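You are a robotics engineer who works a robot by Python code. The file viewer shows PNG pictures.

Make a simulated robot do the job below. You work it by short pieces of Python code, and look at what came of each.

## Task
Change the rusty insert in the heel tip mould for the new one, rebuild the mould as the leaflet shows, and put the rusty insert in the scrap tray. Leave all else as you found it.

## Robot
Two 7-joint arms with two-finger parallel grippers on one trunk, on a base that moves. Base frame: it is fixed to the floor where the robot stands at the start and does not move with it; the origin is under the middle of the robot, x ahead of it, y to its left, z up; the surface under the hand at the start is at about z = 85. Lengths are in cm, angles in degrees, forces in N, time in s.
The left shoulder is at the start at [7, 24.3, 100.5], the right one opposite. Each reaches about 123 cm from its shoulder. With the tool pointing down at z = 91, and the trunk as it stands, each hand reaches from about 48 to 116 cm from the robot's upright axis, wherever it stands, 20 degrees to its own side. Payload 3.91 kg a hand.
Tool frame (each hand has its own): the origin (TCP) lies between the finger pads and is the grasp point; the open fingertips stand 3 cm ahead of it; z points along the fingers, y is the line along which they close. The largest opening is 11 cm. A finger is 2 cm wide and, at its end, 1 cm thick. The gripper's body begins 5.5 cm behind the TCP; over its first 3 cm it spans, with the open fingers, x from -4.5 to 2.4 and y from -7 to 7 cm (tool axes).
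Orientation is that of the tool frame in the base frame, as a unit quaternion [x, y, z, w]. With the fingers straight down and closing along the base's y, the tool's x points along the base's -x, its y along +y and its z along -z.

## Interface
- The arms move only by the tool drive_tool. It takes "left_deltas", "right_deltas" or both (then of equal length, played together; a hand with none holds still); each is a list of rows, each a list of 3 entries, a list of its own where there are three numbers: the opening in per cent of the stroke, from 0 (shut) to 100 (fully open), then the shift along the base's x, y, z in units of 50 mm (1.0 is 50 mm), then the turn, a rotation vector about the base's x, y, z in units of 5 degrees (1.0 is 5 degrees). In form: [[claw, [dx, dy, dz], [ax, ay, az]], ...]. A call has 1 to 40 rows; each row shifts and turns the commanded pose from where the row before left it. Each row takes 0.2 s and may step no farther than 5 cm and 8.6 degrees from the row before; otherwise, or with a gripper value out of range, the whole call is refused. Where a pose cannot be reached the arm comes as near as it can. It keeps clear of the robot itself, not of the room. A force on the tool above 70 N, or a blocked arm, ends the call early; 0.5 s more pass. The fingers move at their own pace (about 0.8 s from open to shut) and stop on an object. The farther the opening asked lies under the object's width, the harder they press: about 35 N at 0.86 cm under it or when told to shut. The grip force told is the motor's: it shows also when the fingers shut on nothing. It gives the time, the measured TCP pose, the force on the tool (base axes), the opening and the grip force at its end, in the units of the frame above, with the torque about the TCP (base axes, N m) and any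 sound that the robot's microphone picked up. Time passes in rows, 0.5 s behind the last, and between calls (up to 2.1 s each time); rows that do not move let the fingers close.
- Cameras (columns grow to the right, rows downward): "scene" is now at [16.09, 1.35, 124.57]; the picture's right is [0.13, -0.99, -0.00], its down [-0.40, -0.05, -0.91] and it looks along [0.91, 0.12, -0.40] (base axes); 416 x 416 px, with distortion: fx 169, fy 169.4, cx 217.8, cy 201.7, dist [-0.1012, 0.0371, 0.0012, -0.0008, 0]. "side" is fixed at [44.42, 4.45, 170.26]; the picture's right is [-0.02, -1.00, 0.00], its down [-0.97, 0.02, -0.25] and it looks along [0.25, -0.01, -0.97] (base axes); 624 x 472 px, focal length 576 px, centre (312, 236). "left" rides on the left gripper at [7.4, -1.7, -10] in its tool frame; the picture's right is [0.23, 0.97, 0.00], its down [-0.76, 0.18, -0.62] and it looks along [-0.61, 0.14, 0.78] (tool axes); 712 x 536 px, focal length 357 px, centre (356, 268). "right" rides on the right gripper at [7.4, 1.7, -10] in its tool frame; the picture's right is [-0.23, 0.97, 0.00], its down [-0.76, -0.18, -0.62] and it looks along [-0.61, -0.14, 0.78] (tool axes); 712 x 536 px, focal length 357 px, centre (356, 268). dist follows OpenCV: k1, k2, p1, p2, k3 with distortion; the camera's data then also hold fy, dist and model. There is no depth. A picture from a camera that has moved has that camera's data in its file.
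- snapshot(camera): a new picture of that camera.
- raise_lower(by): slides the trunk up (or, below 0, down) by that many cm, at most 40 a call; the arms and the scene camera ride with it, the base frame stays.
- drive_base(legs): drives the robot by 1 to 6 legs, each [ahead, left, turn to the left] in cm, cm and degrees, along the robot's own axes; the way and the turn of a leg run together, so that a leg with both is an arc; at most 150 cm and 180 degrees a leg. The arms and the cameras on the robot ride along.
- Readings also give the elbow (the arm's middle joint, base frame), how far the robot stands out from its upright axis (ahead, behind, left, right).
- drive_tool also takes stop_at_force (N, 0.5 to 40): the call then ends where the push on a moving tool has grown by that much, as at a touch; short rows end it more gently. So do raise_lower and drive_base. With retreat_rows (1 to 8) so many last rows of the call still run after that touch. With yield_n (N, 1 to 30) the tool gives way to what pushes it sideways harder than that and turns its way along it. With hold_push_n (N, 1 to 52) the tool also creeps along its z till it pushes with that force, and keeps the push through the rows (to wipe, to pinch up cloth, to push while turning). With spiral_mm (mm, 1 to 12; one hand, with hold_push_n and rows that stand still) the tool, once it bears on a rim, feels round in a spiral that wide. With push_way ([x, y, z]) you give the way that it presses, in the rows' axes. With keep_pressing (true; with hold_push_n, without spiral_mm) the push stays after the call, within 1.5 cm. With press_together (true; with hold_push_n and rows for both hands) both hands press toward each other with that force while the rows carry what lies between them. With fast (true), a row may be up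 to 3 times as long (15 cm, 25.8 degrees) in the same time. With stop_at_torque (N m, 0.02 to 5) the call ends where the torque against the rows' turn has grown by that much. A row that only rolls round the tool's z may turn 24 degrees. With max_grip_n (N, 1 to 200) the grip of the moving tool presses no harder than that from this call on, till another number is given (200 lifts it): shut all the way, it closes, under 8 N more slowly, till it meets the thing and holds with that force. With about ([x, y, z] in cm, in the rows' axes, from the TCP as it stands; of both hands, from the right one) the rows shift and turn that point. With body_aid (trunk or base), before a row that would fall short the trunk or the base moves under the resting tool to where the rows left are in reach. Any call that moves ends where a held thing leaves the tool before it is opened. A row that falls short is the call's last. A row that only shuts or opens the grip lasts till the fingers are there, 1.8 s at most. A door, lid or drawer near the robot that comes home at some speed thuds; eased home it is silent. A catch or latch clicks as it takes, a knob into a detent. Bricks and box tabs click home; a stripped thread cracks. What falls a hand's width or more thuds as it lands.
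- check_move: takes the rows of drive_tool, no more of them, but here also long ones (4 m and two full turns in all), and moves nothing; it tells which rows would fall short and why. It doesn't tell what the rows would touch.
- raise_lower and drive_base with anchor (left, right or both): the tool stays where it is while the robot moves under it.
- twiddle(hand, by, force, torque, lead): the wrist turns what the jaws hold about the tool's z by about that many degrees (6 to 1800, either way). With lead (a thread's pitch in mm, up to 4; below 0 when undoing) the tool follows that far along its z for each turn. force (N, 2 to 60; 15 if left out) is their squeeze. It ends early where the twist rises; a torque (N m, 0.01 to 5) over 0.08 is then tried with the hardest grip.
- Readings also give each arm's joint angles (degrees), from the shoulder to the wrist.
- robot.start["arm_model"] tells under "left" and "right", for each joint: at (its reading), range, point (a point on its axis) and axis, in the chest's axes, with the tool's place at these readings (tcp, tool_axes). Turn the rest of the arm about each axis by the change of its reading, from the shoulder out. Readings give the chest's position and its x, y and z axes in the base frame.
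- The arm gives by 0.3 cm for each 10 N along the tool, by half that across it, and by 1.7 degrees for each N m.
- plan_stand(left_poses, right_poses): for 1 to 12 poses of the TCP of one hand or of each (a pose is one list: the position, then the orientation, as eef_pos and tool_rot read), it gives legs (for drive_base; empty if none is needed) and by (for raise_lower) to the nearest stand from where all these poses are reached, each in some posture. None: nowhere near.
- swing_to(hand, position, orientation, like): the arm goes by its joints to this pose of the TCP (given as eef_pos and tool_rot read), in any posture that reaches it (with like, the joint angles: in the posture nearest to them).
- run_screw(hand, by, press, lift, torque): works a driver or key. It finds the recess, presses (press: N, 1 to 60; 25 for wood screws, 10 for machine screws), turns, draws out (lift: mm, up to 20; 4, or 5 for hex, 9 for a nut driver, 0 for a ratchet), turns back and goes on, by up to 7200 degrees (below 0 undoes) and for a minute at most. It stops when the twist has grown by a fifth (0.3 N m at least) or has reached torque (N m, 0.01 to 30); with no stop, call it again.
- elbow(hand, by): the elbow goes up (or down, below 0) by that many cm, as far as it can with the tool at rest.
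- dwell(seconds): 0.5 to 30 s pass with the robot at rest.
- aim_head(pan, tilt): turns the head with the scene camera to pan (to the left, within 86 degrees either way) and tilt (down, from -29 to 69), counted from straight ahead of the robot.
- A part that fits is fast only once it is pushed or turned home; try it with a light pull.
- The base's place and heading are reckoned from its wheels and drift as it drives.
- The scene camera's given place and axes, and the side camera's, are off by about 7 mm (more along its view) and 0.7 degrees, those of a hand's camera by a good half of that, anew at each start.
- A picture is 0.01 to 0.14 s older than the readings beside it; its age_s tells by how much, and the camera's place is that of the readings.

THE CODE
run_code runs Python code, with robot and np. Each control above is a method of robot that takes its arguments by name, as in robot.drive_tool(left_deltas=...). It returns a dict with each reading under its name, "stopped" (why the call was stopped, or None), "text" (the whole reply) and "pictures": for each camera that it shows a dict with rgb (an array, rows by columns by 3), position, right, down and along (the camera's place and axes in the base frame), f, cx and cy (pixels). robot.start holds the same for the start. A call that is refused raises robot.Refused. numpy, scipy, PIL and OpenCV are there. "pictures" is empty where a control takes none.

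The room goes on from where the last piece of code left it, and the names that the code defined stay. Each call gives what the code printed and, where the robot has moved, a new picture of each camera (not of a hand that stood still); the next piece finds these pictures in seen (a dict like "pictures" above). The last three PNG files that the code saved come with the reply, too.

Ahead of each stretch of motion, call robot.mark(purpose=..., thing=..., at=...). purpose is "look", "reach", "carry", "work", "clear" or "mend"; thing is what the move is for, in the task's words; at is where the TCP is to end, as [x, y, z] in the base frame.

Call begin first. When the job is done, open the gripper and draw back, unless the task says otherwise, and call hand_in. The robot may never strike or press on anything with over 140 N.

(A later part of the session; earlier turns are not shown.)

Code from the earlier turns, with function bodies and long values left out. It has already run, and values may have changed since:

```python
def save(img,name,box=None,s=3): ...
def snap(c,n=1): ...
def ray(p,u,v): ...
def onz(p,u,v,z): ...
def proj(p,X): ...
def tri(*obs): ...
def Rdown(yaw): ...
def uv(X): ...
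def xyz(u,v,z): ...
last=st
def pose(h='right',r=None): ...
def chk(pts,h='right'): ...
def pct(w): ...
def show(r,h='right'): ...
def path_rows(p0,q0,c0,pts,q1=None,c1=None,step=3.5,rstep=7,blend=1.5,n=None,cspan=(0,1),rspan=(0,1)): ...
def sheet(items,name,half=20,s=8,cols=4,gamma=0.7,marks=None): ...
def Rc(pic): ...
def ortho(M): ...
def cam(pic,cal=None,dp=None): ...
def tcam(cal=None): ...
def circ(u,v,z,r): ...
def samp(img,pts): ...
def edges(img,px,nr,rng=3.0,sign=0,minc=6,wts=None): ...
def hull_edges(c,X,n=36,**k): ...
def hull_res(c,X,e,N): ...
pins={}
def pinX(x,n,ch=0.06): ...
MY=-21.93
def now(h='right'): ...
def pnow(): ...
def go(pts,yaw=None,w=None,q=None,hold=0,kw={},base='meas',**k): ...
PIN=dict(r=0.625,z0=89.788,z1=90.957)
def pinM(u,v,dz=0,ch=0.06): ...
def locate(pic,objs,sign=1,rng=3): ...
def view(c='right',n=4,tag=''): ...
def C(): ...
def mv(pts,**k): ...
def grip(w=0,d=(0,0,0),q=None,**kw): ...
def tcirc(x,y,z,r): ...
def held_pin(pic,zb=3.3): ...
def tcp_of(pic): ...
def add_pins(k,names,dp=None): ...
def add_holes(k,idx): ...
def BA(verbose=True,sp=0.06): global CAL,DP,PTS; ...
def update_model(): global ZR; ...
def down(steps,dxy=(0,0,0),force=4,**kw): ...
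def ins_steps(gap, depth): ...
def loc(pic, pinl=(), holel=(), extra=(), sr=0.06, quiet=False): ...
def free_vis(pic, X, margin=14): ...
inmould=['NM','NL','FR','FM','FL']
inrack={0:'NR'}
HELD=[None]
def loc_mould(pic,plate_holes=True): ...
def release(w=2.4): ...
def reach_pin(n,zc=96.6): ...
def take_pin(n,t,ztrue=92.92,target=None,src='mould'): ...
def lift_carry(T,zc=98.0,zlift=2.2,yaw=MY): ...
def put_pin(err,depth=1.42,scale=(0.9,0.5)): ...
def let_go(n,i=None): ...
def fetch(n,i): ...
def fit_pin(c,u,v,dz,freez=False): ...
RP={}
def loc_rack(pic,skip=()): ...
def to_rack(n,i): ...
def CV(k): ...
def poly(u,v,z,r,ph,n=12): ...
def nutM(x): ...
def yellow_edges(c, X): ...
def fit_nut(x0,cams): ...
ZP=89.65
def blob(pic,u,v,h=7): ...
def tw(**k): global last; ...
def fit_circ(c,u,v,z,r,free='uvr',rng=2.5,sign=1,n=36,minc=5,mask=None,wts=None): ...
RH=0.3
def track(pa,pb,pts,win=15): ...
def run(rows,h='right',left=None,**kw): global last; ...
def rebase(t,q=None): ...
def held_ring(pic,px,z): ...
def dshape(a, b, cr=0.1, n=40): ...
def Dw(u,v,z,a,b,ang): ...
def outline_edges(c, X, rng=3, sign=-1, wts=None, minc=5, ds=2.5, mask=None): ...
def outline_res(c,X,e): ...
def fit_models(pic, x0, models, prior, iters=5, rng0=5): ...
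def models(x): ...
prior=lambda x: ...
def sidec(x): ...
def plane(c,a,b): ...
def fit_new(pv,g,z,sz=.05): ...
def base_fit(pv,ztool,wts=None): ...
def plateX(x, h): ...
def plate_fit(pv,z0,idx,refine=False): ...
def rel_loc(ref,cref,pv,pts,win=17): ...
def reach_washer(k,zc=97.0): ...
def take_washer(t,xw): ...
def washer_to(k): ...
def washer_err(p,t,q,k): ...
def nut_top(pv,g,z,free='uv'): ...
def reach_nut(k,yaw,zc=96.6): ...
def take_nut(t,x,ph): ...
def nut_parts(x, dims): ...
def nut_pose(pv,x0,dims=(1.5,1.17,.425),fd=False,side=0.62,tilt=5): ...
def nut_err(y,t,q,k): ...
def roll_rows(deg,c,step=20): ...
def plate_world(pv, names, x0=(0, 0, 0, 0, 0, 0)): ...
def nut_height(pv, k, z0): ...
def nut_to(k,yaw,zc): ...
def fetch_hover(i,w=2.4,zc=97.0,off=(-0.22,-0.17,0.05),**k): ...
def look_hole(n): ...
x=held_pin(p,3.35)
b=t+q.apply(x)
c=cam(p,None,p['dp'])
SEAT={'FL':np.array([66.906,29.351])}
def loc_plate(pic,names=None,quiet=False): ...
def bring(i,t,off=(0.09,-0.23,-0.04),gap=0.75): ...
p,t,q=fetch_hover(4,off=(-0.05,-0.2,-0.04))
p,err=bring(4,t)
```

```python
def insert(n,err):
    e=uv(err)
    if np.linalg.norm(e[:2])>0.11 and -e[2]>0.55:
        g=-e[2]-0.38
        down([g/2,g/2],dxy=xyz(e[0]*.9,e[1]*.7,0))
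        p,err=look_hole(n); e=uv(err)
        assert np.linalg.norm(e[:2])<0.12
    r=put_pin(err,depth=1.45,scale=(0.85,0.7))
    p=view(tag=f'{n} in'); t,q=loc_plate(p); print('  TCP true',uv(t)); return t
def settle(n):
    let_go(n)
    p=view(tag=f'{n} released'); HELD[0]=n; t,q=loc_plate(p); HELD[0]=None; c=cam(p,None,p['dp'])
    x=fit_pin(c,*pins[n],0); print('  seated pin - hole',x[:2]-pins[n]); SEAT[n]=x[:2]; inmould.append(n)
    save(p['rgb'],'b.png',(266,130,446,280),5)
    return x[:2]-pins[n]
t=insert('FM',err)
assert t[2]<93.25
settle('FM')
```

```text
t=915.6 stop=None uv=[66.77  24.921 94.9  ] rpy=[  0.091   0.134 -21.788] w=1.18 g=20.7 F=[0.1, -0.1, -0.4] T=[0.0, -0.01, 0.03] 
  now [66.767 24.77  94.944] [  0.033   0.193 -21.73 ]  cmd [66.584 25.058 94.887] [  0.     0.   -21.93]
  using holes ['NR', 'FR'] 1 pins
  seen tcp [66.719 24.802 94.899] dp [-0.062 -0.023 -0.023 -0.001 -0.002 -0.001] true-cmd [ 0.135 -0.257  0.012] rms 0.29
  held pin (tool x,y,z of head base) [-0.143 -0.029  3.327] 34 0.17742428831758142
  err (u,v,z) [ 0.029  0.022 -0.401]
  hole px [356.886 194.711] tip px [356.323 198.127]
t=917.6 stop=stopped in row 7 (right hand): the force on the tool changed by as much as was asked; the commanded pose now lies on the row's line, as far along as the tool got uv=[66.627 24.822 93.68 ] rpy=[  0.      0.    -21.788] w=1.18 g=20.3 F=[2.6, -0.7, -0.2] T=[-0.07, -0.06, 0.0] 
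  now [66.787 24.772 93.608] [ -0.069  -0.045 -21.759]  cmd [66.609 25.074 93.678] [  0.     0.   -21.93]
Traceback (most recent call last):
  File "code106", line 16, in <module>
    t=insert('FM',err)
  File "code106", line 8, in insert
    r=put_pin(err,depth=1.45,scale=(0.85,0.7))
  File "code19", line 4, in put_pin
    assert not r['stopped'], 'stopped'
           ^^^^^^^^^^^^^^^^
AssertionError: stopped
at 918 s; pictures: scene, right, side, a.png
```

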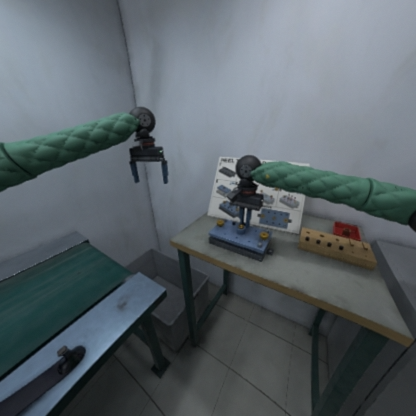

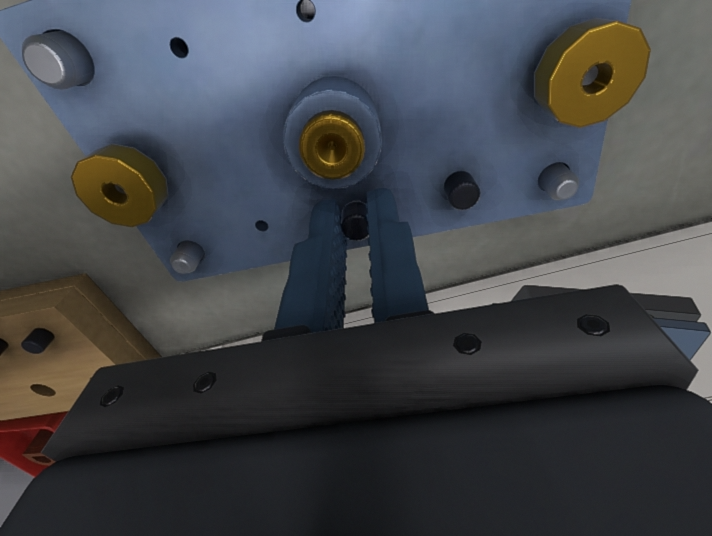

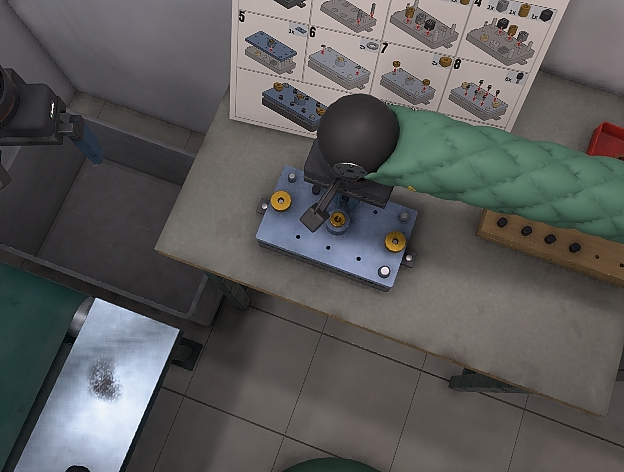

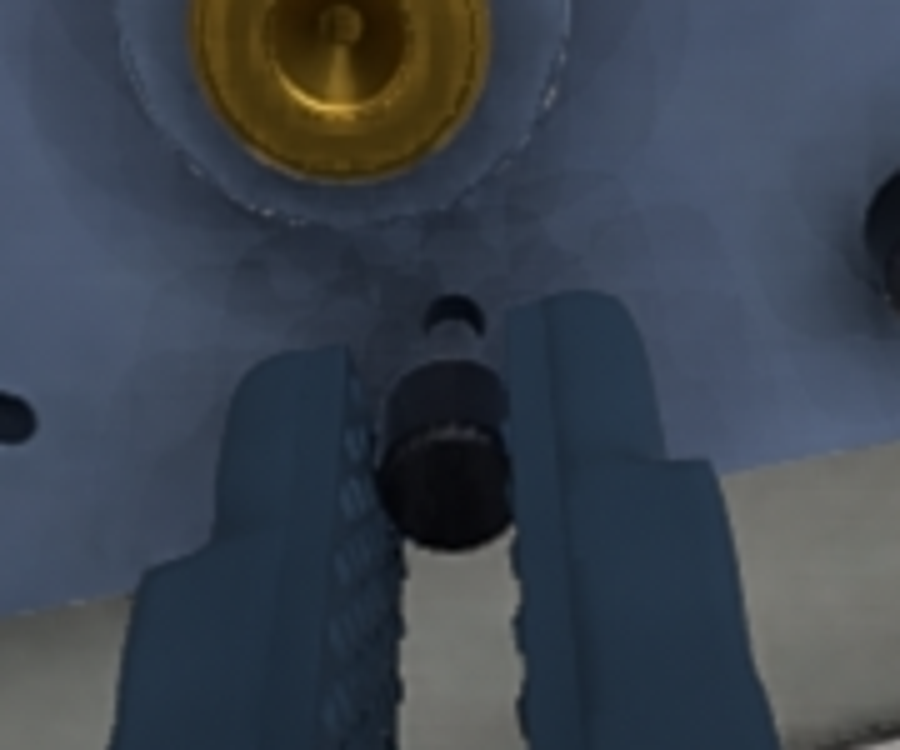

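```python
p=view(tag='FM stop',n=6); t,q=loc_plate(p); x=held_pin(p,3.31); b=t+q.apply(x); print('head base',uv(b),'hole',pins['FM'])
save(p['rgb'],'a.png',(266,130,446,280),5)
print(last['text'][-900:])
```

```text
using holes ['NR', 'FR'] 1 pins
  seen tcp [66.751 24.806 93.669] dp [ 0.044 -0.008  0.025  0.004 -0.     0.005] true-cmd [ 0.142 -0.268 -0.009] rms 0.33
  held pin (tool x,y,z of head base) [-0.214 -0.051  3.458] 34 0.32019767690624695
head base [66.968 24.75  90.211] hole [66.875 24.797]
, 57.5, -88.1, 103.1, 106.2, -106.7, 48.2]
left_elbow: [36.7, 67.95, 113.08]
right_eef_pos: [71.09, -1.2, 93.68]
right_tool_rot: [0.189, 0.982, 0.0, 0.0]
right_wrist_force: [2.6, -0.7, -0.2]
right_ft_torque: [-0.07, -0.06, 0.0]
right_width: 1.18
right_grip_force: 20.3
right_joint angles: [96.3, 30.7, -84.1, 106.6, -82.7, 96.9, -81.7]
right_elbow: [54.99, -48.45, 106.72]
right joints allow a turn about the tool's z of: [260.0, -90.0]
trunk travel left (down, up): [-45.6, 48.4]
robot x, y, heading: [-0.05, 0.1, -0.2]
stands out: [78.7, 27.0, 76.6, 56.4]
chest position: [1.07, 0.3, 100.98]
chest axes: [[1.0, 0.0, -0.01], [-0.0001, 1.0, -0.002], [0.01, 0.002, 0.9999]]
head pan, tilt: [7.6, 23.3]
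stops so far: 1, the hardest at 108 N
stopped in row 7 (right hand): the force on the tool changed by as much as was asked; the commanded pose now lies on the row's line, as far along as the tool got
at 918 s; pictures: a.png
```

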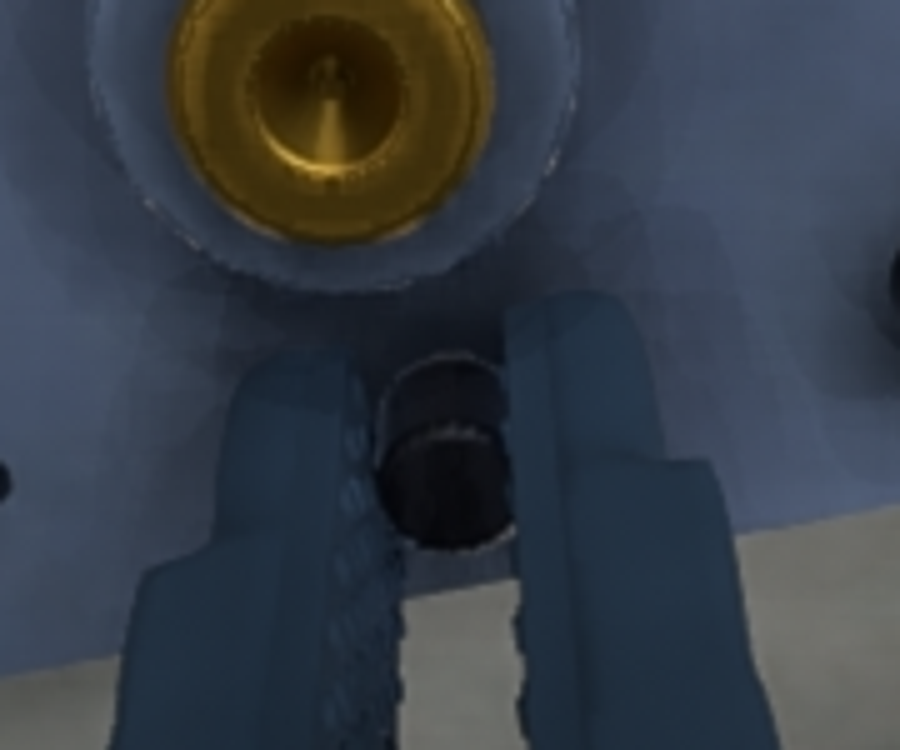

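```python
r=down([0.1,0.18,0.18,0.17],dxy=xyz(0.055,0,0),force=5)
assert not r['stopped']
p=view(tag='FM in'); t,q=loc_plate(p)
assert t[2]<93.2
settle('FM')
```

```text
t=918.7 stop=None uv=[66.638 24.794 93.1  ] rpy=[ -0.113  -0.022 -21.676] w=1.18 g=21.2 F=[1.7, -0.3, 0.2] T=[-0.02, -0.05, 0.03] 
  now [66.756 24.741 93.018] [  0.046   0.009 -21.753]  cmd [66.664 25.074 93.048] [  0.     0.   -21.93]
  using holes ['NR', 'FR'] 1 pins
  seen tcp [66.757 24.771 93.092] dp [ 0.058 -0.019  0.033  0.001  0.001  0.016] true-cmd [ 0.093 -0.302  0.044] rms 0.41
t=919.5 stop=None uv=[66.67  24.903 93.02 ] rpy=[ -0.134   0.091 -21.676] w=2.37 g=0.0 F=[-0.3, 0.0, 0.6] T=[-0.01, -0.01, 0.03] {'left_mean force': [-0.04, 0.16, -0.22], 'right_mean force': [0.76, -0.16, -0.01]}
  using holes ['NR', 'FR'] 1 pins
  seen tcp [66.741 24.841 93.033] dp [-0.042 -0.053 -0.016 -0.003  0.001  0.019] true-cmd [ 0.077 -0.232 -0.015] rms 0.36
  seated pin - hole [-0.021 -0.034]
at 920 s; pictures: scene, right, side, b.png
```

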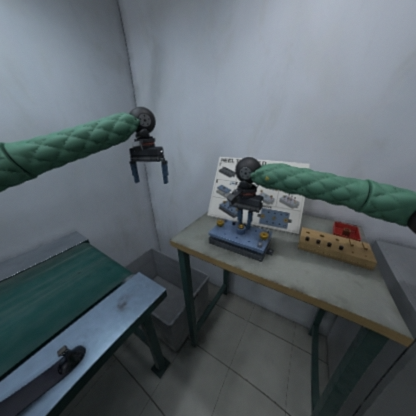

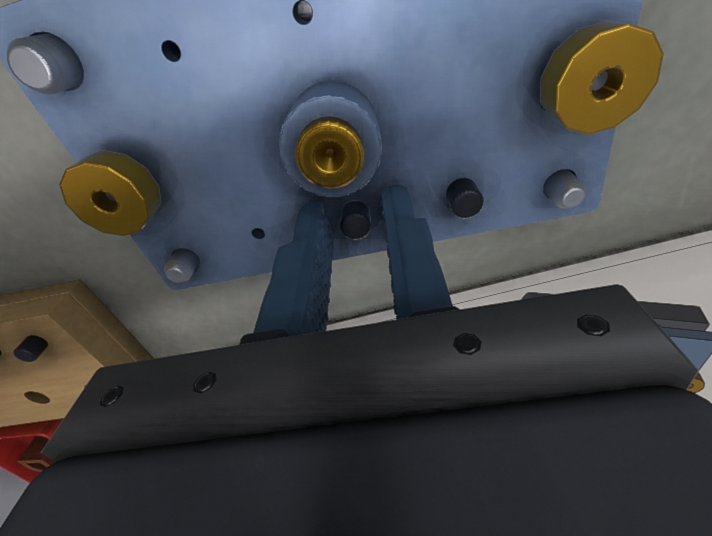

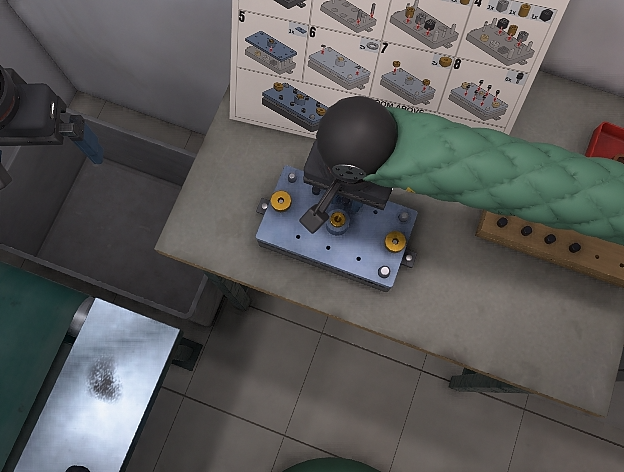

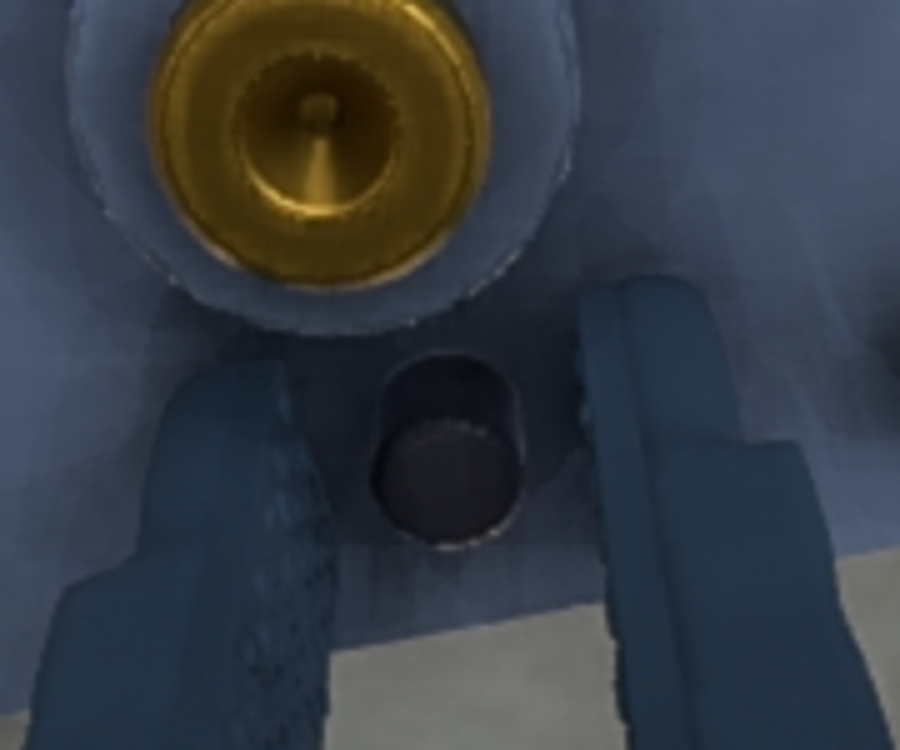

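```python
def bring(i,t,off=(0.14,-0.24,-0.02),gap=0.75):
    n=inrack[i]
    take_pin(n,t,ztrue=91.52,target=RP[i][:2]+np.array([0.04,0])); del inrack[i]
    p=view(tag=f'{n} gripped'); x=held_pin(p,3.31)
    G=xyz(*pins[n],92.95)
    robot.mark(purpose='carry',thing=f'pin {n}',at=list(G))
    d=Rdown(MY).apply([np.clip(x[0],-.2,.2),0,0])
    lift_carry(xyz(*pins[n],ZP+4.85+gap)-xyz(*off)-d)
    return look_hole(n)
p,t,q=fetch_hover(3,off=(-0.07,-0.25,-0.05))
assert np.linalg.norm(RP[3][:2]-uv(t)[:2])<0.35
p,err=bring(3,t)
```

```text
t=923.9 stop=None uv=[71.954 -8.588 92.54 ] rpy=[ -0.022   0.113 -21.676] w=2.37 g=0.1 F=[0.5, -0.1, 0.6] T=[0.01, -0.01, -0.01] 
  now [71.905 -8.568 92.5  ] [  0.017   0.072 -21.855]  cmd [71.888 -8.344 92.55 ] [  0.     0.   -21.93]
  using 4 pins 2 holes
  seen tcp [71.842 -8.625 92.518] dp [-0.099 -0.012 -0.002 -0.04   0.01   0.128] true-cmd [-0.046 -0.281 -0.032] rms 0.62
  pin under tcp by [-0.024  0.031] z 92.5184684836271
t=925.5 stop=None uv=[71.958 -8.597 91.61 ] rpy=[ -0.044   0.225 -21.901] w=1.14 g=21.6 F=[0.0, -0.3, 0.4] T=[0.0, 0.01, -0.02] 
  held pin (tool x,y,z of head base) [-0.062 -0.032  3.444] 34 0.2971716439991167
t=926.9 stop=None uv=[71.953 -8.448 93.91 ] rpy=[ -0.064   0.338 -21.563] w=1.14 g=21.2 F=[0.2, -0.3, 0.0] T=[0.0, 0.0, -0.05] 
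  now [71.962 -8.461 93.721] [ -0.006   0.225 -21.739]  cmd [71.874 -8.338 93.751] [  0.     0.   -21.93]
t=930.9 stop=None uv=[66.692 20.132 95.33 ] rpy=[ -0.156   0.203 -21.901] w=1.14 g=20.5 F=[0.5, 0.4, 0.0] T=[-0.01, -0.02, -0.02] 
  now [66.752 19.916 95.309] [ -0.17    0.198 -21.742]  cmd [66.621 20.437 95.27 ] [  0.     0.   -21.93]
  using holes [] 2 pins
  seen tcp [66.687 20.034 95.284] dp [-0.029  0.022 -0.035  0.001 -0.001  0.007] true-cmd [ 0.066 -0.402  0.014] rms 0.39
  held pin (tool x,y,z of head base) [-0.03  -0.01   3.355] 34 0.20238207760567828
  err (u,v,z) [ 0.124  0.186 -0.759]
  hole px [360.476 189.961] tip px [356.155 195.643]
at 931 s; pictures: scene, right, side, a.png
```

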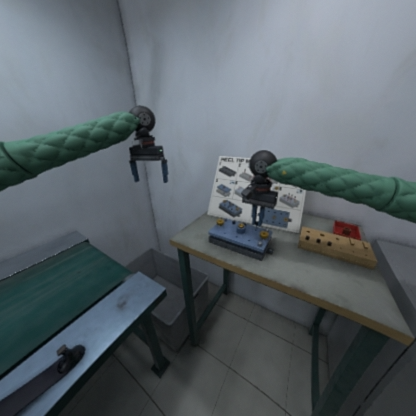

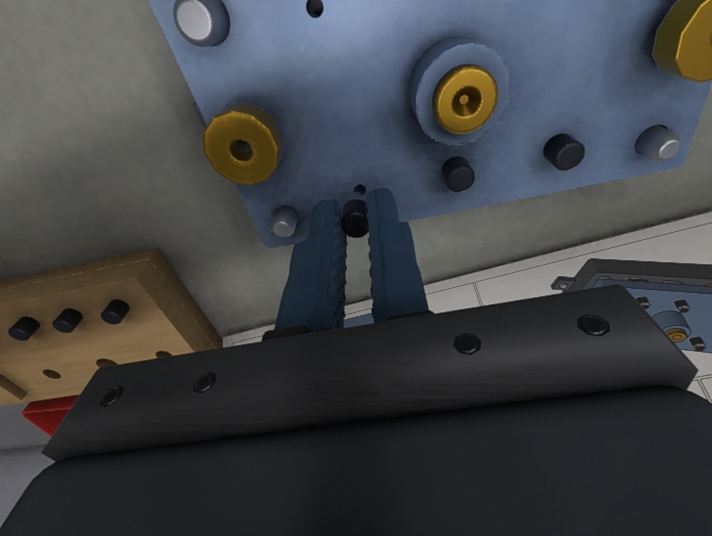

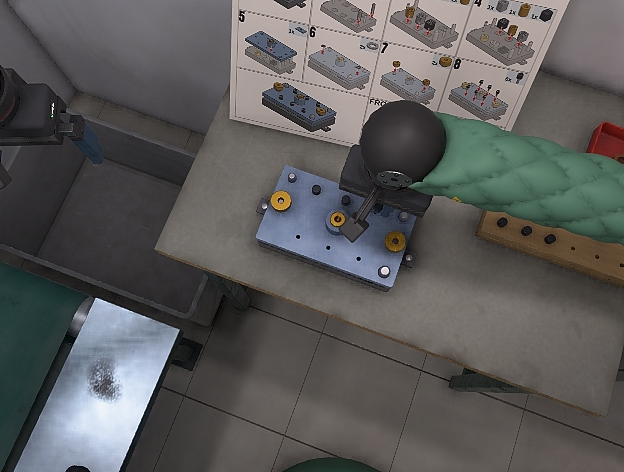

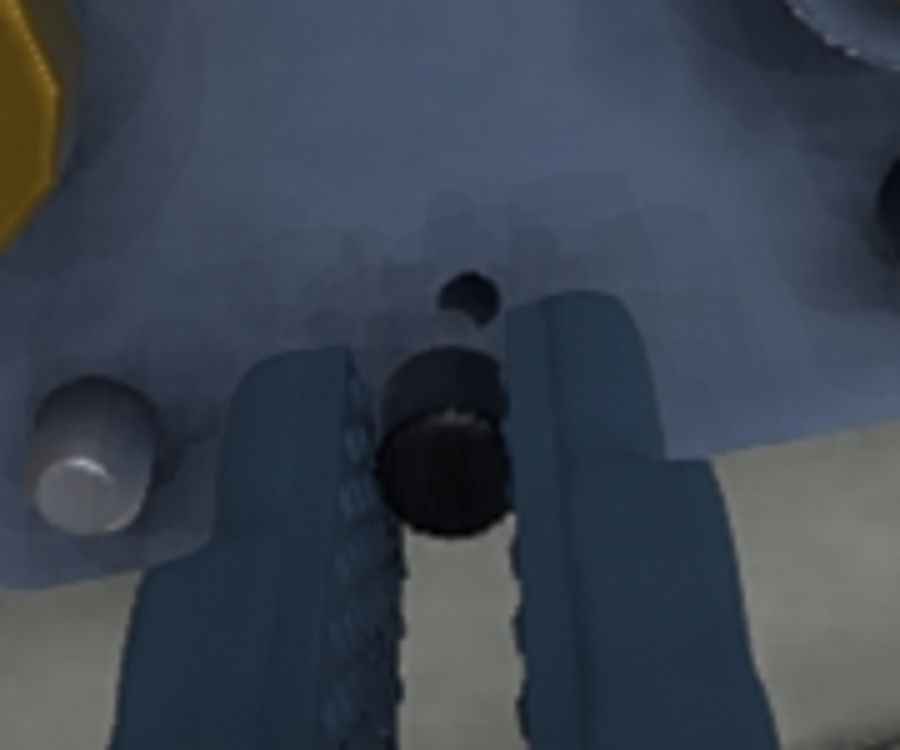

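```python
def insert(n,err):
    e=uv(err)
    if np.linalg.norm(e[:2])>0.11 and -e[2]>0.55:
        g=-e[2]-0.38
        down([g/2,g/2],dxy=xyz(e[0]*.9,e[1]*.85,0))
        p,err=look_hole(n); e=uv(err)
        assert np.linalg.norm(e[:2])<0.13
    e=uv(err); r=down(ins_steps(-e[2],1.45),dxy=xyz(e[0]*.9+.015,e[1]*.8+.01,0),force=5)
    assert not r['stopped']
    p=view(tag=f'{n} in'); t,q=loc_plate(p); print('  TCP true',uv(t)); return t
t=insert('FR',err)
assert t[2]<93.25
settle('FR')
```

```text
t=932.0 stop=None uv=[66.722 20.359 94.86 ] rpy=[ -0.156   0.203 -21.901] w=1.14 g=21.3 F=[0.3, -0.4, 0.2] T=[-0.03, -0.01, 0.01] 
  now [66.723 20.248 94.761] [ -0.092   0.243 -21.79 ]  cmd [66.732 20.594 94.891] [  0.     0.   -21.93]
  using holes [] 2 pins
  seen tcp [66.737 20.249 94.866] dp [-0.006 -0.056  0.055 -0.006  0.002  0.025] true-cmd [ 0.004 -0.346 -0.025] rms 0.46
  held pin (tool x,y,z of head base) [-0.037 -0.012  3.366] 34 0.24193648738354143
  err (u,v,z) [ 0.07  -0.033 -0.33 ]
  hole px [355.847 193.992] tip px [356.152 195.69 ]
t=933.9 stop=None uv=[66.852 20.356 92.98 ] rpy=[ -0.156   0.203 -21.901] w=1.14 g=20.7 F=[-1.4, -2.1, -0.4] T=[-0.12, 0.04, 0.02] 
  now [66.8   20.172 93.105] [ -0.265   0.101 -21.897]  cmd [66.811 20.578 93.111] [  0.     0.   -21.93]
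  using holes [] 2 pins
  seen tcp [66.819 20.244 93.139] dp [-0.014 -0.016  0.097 -0.007  0.003  0.029] true-cmd [ 0.008 -0.334  0.028] rms 0.54
  TCP true [66.819 20.244 93.139]
t=934.7 stop=None uv=[66.741 20.474 93.   ] rpy=[ -0.091  -0.134 -21.676] w=2.36 g=0.0 F=[0.0, 0.2, 0.7] T=[0.0, 0.0, 0.02] {'left_mean force': [0.06, -0.13, 0.2], 'right_mean force': [-0.69, -1.17, 0.43]}
  using holes [] 2 pins
  seen tcp [66.788 20.342 93.081] dp [-0.024 -0.075  0.044 -0.006  0.003  0.022] true-cmd [-0.022 -0.236 -0.031] rms 0.5
  seated pin - hole [ 0.007 -0.008]
at 935 s; pictures: scene, right, side, a.png, b.png
```

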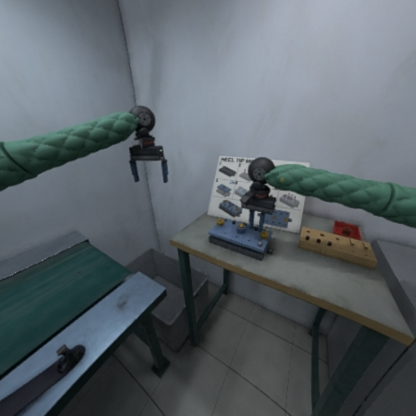

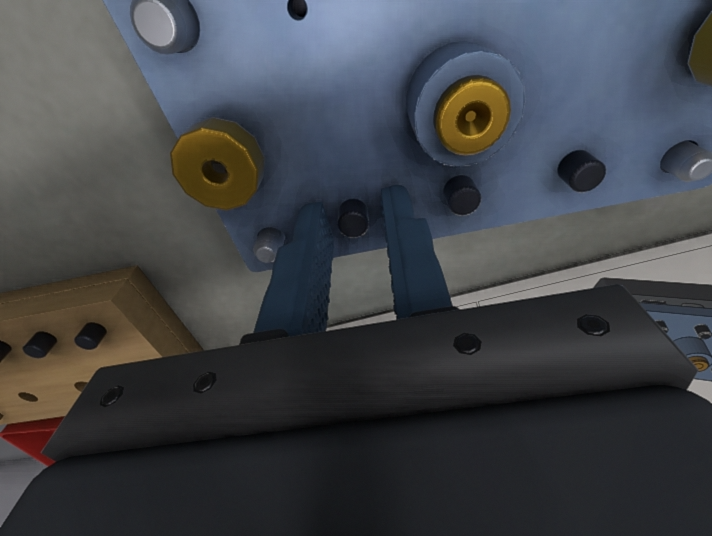

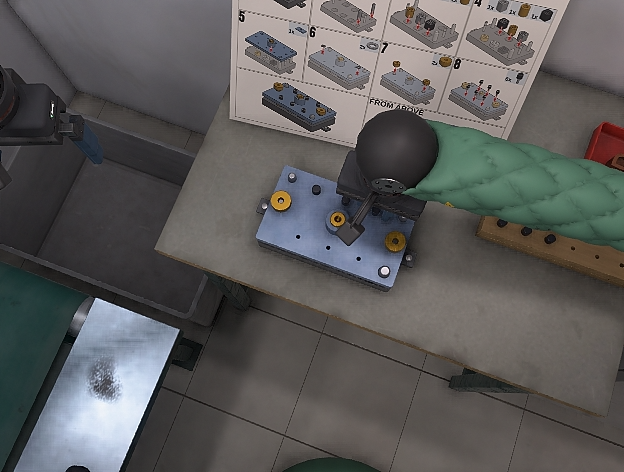

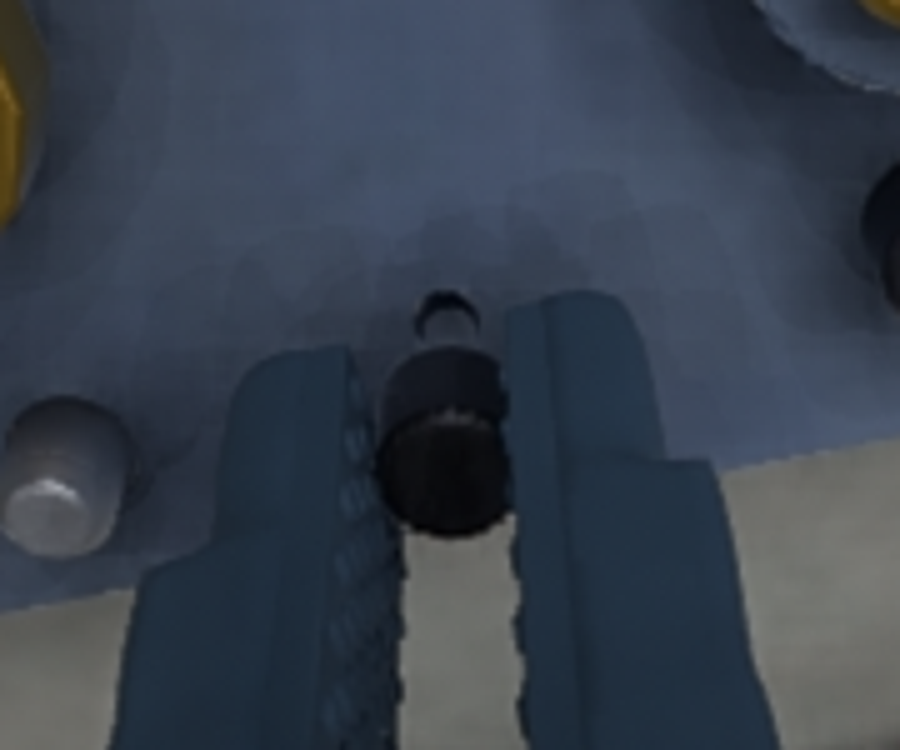

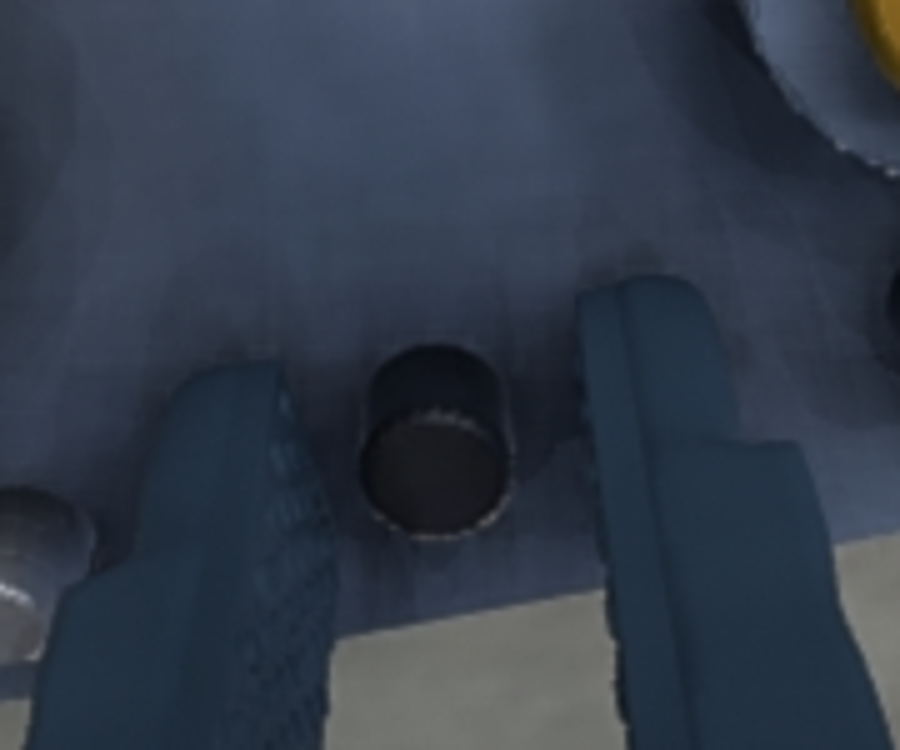

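```python
p,t,q=fetch_hover(2,off=(-0.05,-0.27,-0.04))
assert np.linalg.norm(RP[2][:2]-uv(t)[:2])<0.35
p,err=bring(2,t,off=(0.13,-0.25,-0.02))
```

```text
t=938.6 stop=None uv=[71.913 -4.866 92.61 ] rpy=[  0.113   0.022 -21.788] w=2.36 g=0.0 F=[-0.6, -0.8, 0.3] T=[0.01, 0.0, 0.01] 
  now [71.928 -4.851 92.539] [ -0.07   -0.052 -21.809]  cmd [71.905 -4.67  92.54 ] [  0.     0.   -21.93]
  using 3 pins 3 holes
  seen tcp [71.831 -4.894 92.528] dp [-0.096 -0.    -0.047 -0.017  0.005  0.066] true-cmd [-0.074 -0.224 -0.012] rms 0.44
  pin under tcp by [ 0.024 -0.046] z 92.5275538989177
t=940.3 stop=None uv=[72.078 -4.984 91.49 ] rpy=[ -0.022   0.113 -21.788] w=1.17 g=21.3 F=[0.1, -0.5, 0.5] T=[0.02, -0.01, 0.01] 
  held pin (tool x,y,z of head base) [-0.052 -0.027  3.415] 34 0.2697282958754461
t=941.7 stop=None uv=[71.999 -4.865 93.83 ] rpy=[ -0.134   0.091 -21.788] w=1.17 g=21.1 F=[0.1, 0.1, -0.4] T=[0.02, 0.03, -0.05] 
  now [71.974 -4.914 93.749] [ -0.047   0.171 -21.75 ]  cmd [71.928 -4.717 93.739] [  0.     0.   -21.93]
t=946.3 stop=None uv=[59.369 29.582 95.4  ] rpy=[  0.225   0.043 -21.788] w=1.17 g=21.6 F=[-0.4, 0.5, -0.6] T=[0.01, 0.0, -0.02] 
  now [59.494 29.46  95.156] [  0.214  -0.019 -21.68 ]  cmd [59.354 29.724 95.27 ] [  0.     0.   -21.93]
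  using holes ['NR', 'NM'] 1 pins
  seen tcp [59.485 29.503 95.247] dp [ 0.043 -0.036 -0.031 -0.002 -0.002 -0.222] true-cmd [ 0.131 -0.221 -0.023] rms 0.77
  held pin (tool x,y,z of head base) [-0.07  -0.022  3.424] 34 0.242757479097382
  err (u,v,z) [-0.02  -0.026 -0.653]
  hole px [355.423 189.369] tip px [356.106 195.779]
at 946 s; pictures: scene, right, side, a.png
```

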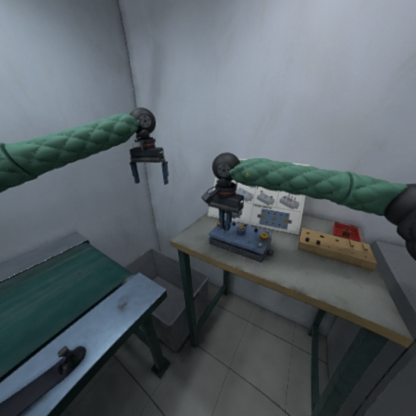

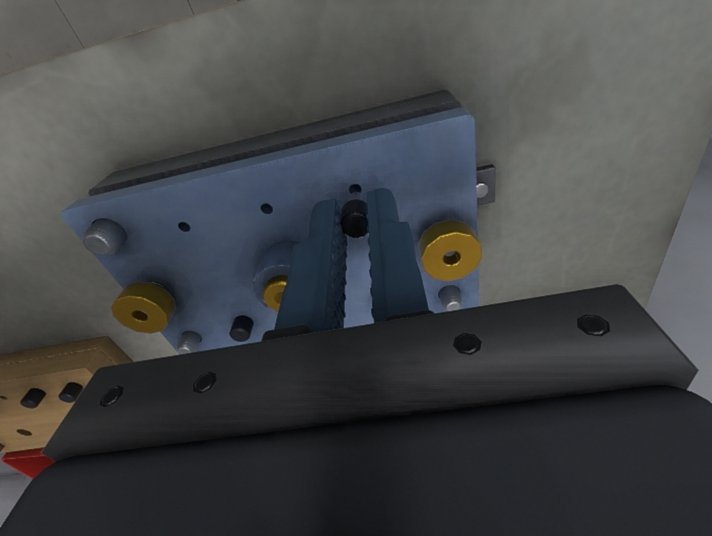

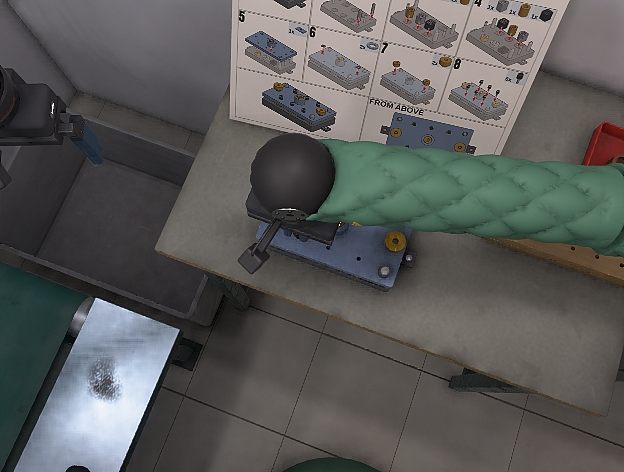

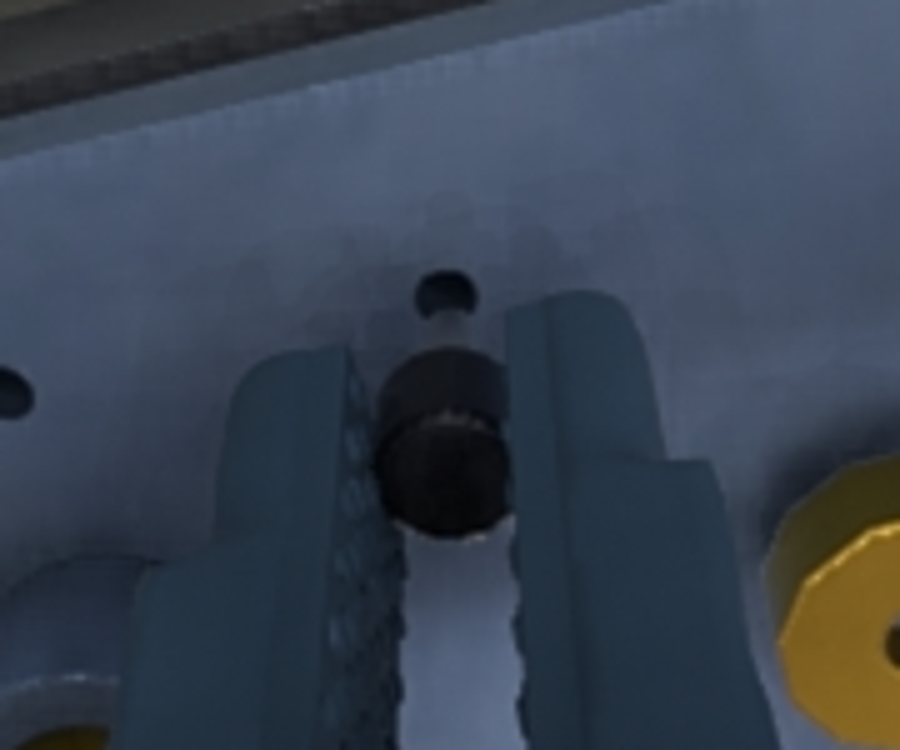

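```python
err=xyz(0.01,-0.03,-0.72)
t=insert('NL',err)
assert t[2]<93.25
settle('NL')
```

```text
t=948.3 stop=None uv=[59.372 29.465 93.1  ] rpy=[  0.225   0.043 -21.788] w=1.17 g=21.8 F=[-0.6, 0.1, 0.6] T=[0.03, -0.03, 0.02] 
  now [59.53  29.489 93.01 ] [  0.131  -0.029 -21.701]  cmd [59.378 29.71  93.1  ] [  0.     0.   -21.93]
  using holes ['NR', 'NM'] 0 pins
  seen tcp [59.503 29.483 93.117] dp [ 0.05  -0.013  0.062  0.005 -0.003 -0.012] true-cmd [ 0.125 -0.227  0.017] rms 0.31
  TCP true [59.503 29.483 93.117]
t=949.1 stop=None uv=[59.495 29.481 93.12 ] rpy=[  0.225   0.043 -21.788] w=2.36 g=0.1 F=[0.6, 0.2, -0.1] T=[-0.03, -0.01, -0.04] {'left_mean force': [0.07, -0.09, 0.01], 'right_mean force': [-0.33, 0.15, -0.14]}
  using holes ['NR', 'NM'] 0 pins
  seen tcp [59.488 29.546 93.06 ] dp [ 0.04   0.099 -0.042  0.007 -0.003 -0.014] true-cmd [ 0.11  -0.164 -0.04 ] rms 0.32
  seated pin - hole [-0.045  0.035]
at 949 s; pictures: scene, right, side, b.png
```

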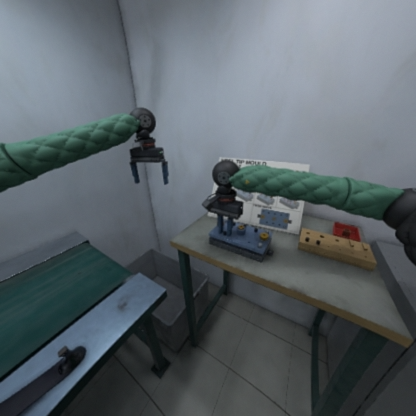

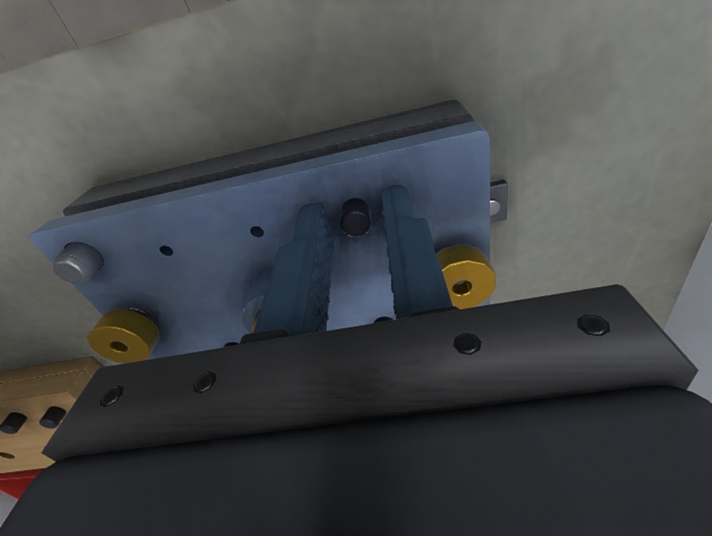

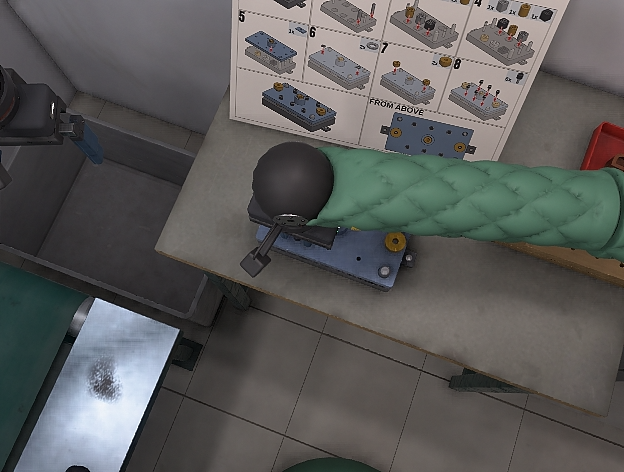

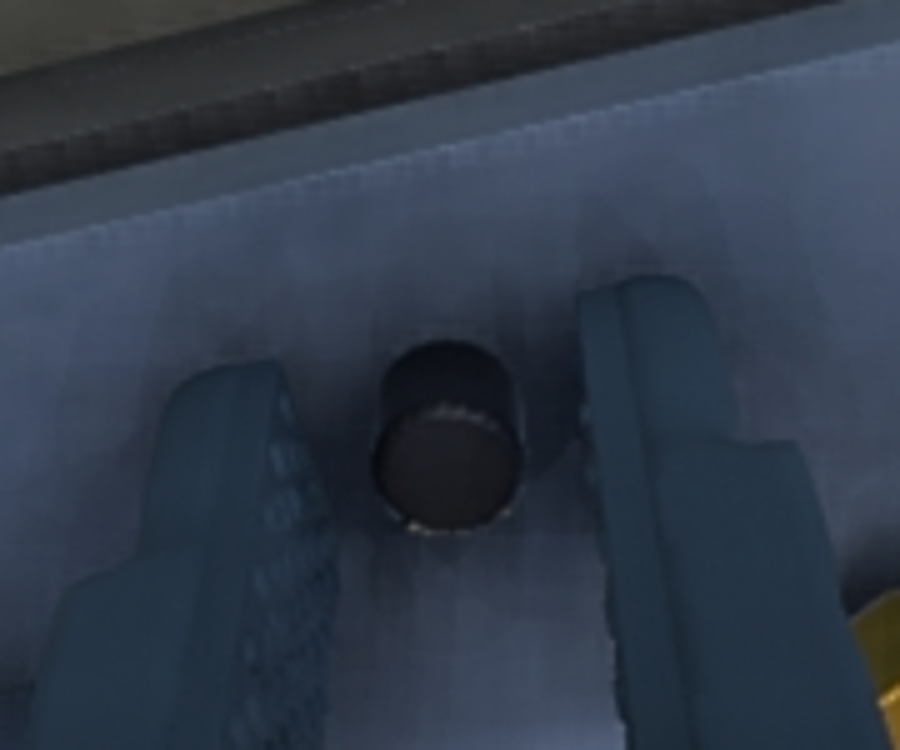

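```python
_held=held_pin
def held_pin(pic,zb=3.31):
    x=_held(pic,zb); k=x[2]-3.33
    return np.array([x[0]+.578*k,x[1]+.133*k,3.33])
def loc_plate(pic,names=None,quiet=False):
    near=uv(tcp_of(pic)[0])[0]<62
    ok=lambda n:(n[0]=='N' or not near)
    names=[n for n in pins if ok(n) and n not in inmould and n!=HELD[0] and free_vis(pic,xyz(*pins[n],ZP),15)] if names is None else names
    pl=[(*SEAT[n],0) for n in inmould if ok(n) and free_vis(pic,xyz(*pins[n],90.2))]
    if not quiet: print('  using holes',names,len(pl),'pins')
    return loc(pic,pl,extra=[circ(*pins[n],ZP,RH) for n in names],sr=0.03,quiet=quiet)
p,t,q=fetch_hover(1,off=(-0.06,-0.24,-0.03))
assert np.linalg.norm(RP[1][:2]-uv(t)[:2])<0.35
p,err=bring(1,t,off=(0.13,-0.26,-0.02))
```

```text
t=953.7 stop=None uv=[71.845 -1.348 92.6  ] rpy=[  0.225   0.043 -21.788] w=2.36 g=0.0 F=[0.9, 0.6, -0.4] T=[0.02, -0.01, 0.01] 
  now [72.091 -1.429 92.603] [  0.15    0.097 -21.796]  cmd [71.957 -1.184 92.53 ] [  0.     0.   -21.93]
  using 2 pins 4 holes
  seen tcp [71.937 -1.415 92.554] dp [-0.039 -0.013 -0.047 -0.007  0.004  0.032] true-cmd [-0.02  -0.231  0.024] rms 0.38
  pin under tcp by [-0.04  -0.009] z 92.55440854459876
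t=955.5 stop=None uv=[71.981 -1.284 91.59 ] rpy=[  0.069   0.247 -21.676] w=1.18 g=21.8 F=[0.3, 0.4, -0.3] T=[-0.01, 0.05, -0.03] 
  held pin (tool x,y,z of head base) [-0.032 -0.035  3.415] 34 0.24698774091055087
t=956.8 stop=None uv=[71.957 -1.304 93.71 ] rpy=[  0.069   0.247 -21.676] w=1.18 g=21.4 F=[-0.8, 0.2, -0.9] T=[0.0, -0.01, -0.01] 
  now [71.975 -1.402 93.692] [  0.125   0.346 -21.75 ]  cmd [71.936 -1.197 93.717] [  0.     0.   -21.93]
t=960.8 stop=None uv=[59.532 24.92  95.29 ] rpy=[  0.091   0.134 -21.788] w=1.18 g=21.7 F=[-0.2, -0.6, -0.1] T=[-0.01, 0.0, 0.0] 
  now [59.647 24.859 95.272] [  0.03    0.291 -21.863]  cmd [59.374 25.138 95.27 ] [  0.     0.   -21.93]
  using holes ['NR'] 1 pins
  seen tcp [59.551 24.884 95.247] dp [-0.038  0.009 -0.034 -0.015  0.003  0.05 ] true-cmd [ 0.177 -0.254 -0.023] rms 0.37
  held pin (tool x,y,z of head base) [-0.057 -0.037  3.443] 34 0.29469016145707166
  err (u,v,z) [-0.031  0.014 -0.747]
  hole px [355.848 187.596] tip px [355.724 195.225]
at 961 s; pictures: scene, right, side, a.png
```

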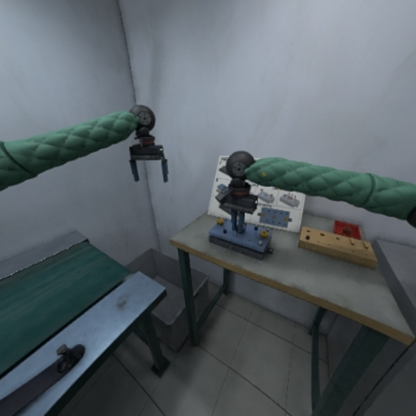

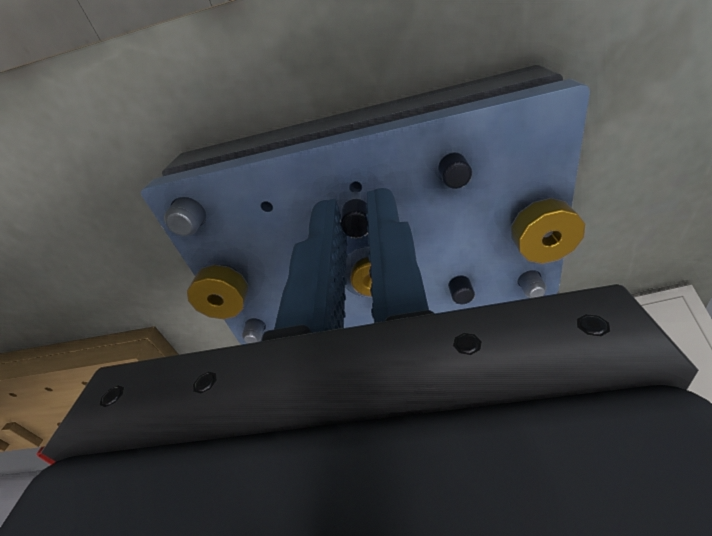

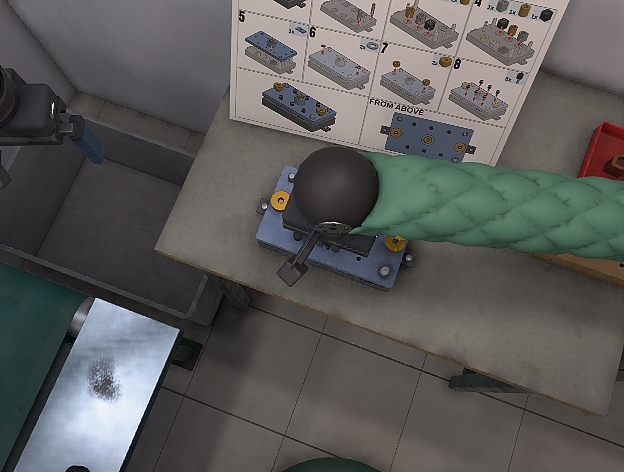

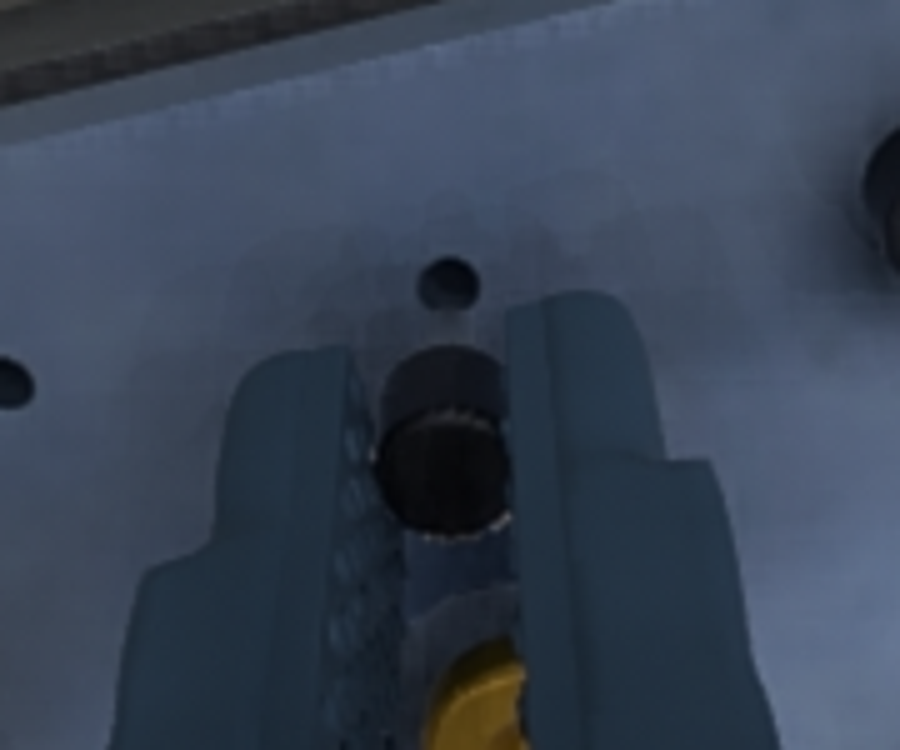

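```python
err=xyz(-0.045,0.0,-0.747)
t=insert('NM',err)
assert t[2]<93.25
settle('NM')
```

```text
t=962.9 stop=None uv=[59.403 24.891 93.12 ] rpy=[ -0.065   0.338 -21.676] w=1.18 g=21.0 F=[-0.2, 0.3, 0.1] T=[-0.01, -0.04, 0.04] 
  now [59.495 24.852 93.061] [ -0.033   0.309 -21.701]  cmd [59.348 25.148 93.073] [  0.     0.   -21.93]
  using holes ['NR'] 1 pins
  seen tcp [59.532 24.878 93.051] dp [ 0.08  -0.024 -0.039  0.002 -0.001 -0.004] true-cmd [ 0.184 -0.27  -0.022] rms 0.25
  TCP true [59.532 24.878 93.051]
t=963.6 stop=None uv=[59.44  24.798 93.18 ] rpy=[ -0.065   0.338 -21.676] w=2.38 g=0.0 F=[-0.4, -0.6, 0.0] T=[-0.02, 0.0, -0.01] {'left_mean force': [0.05, -0.16, 0.0], 'right_mean force': [0.15, -0.47, 0.11]}
  using holes ['NR'] 1 pins
  seen tcp [59.438 24.889 93.085] dp [ 0.001 -0.007 -0.037 -0.008  0.002  0.019] true-cmd [ 0.09  -0.259  0.012] rms 0.25
  seated pin - hole [-0.041  0.005]
at 964 s; pictures: scene, right, side, b.png
```

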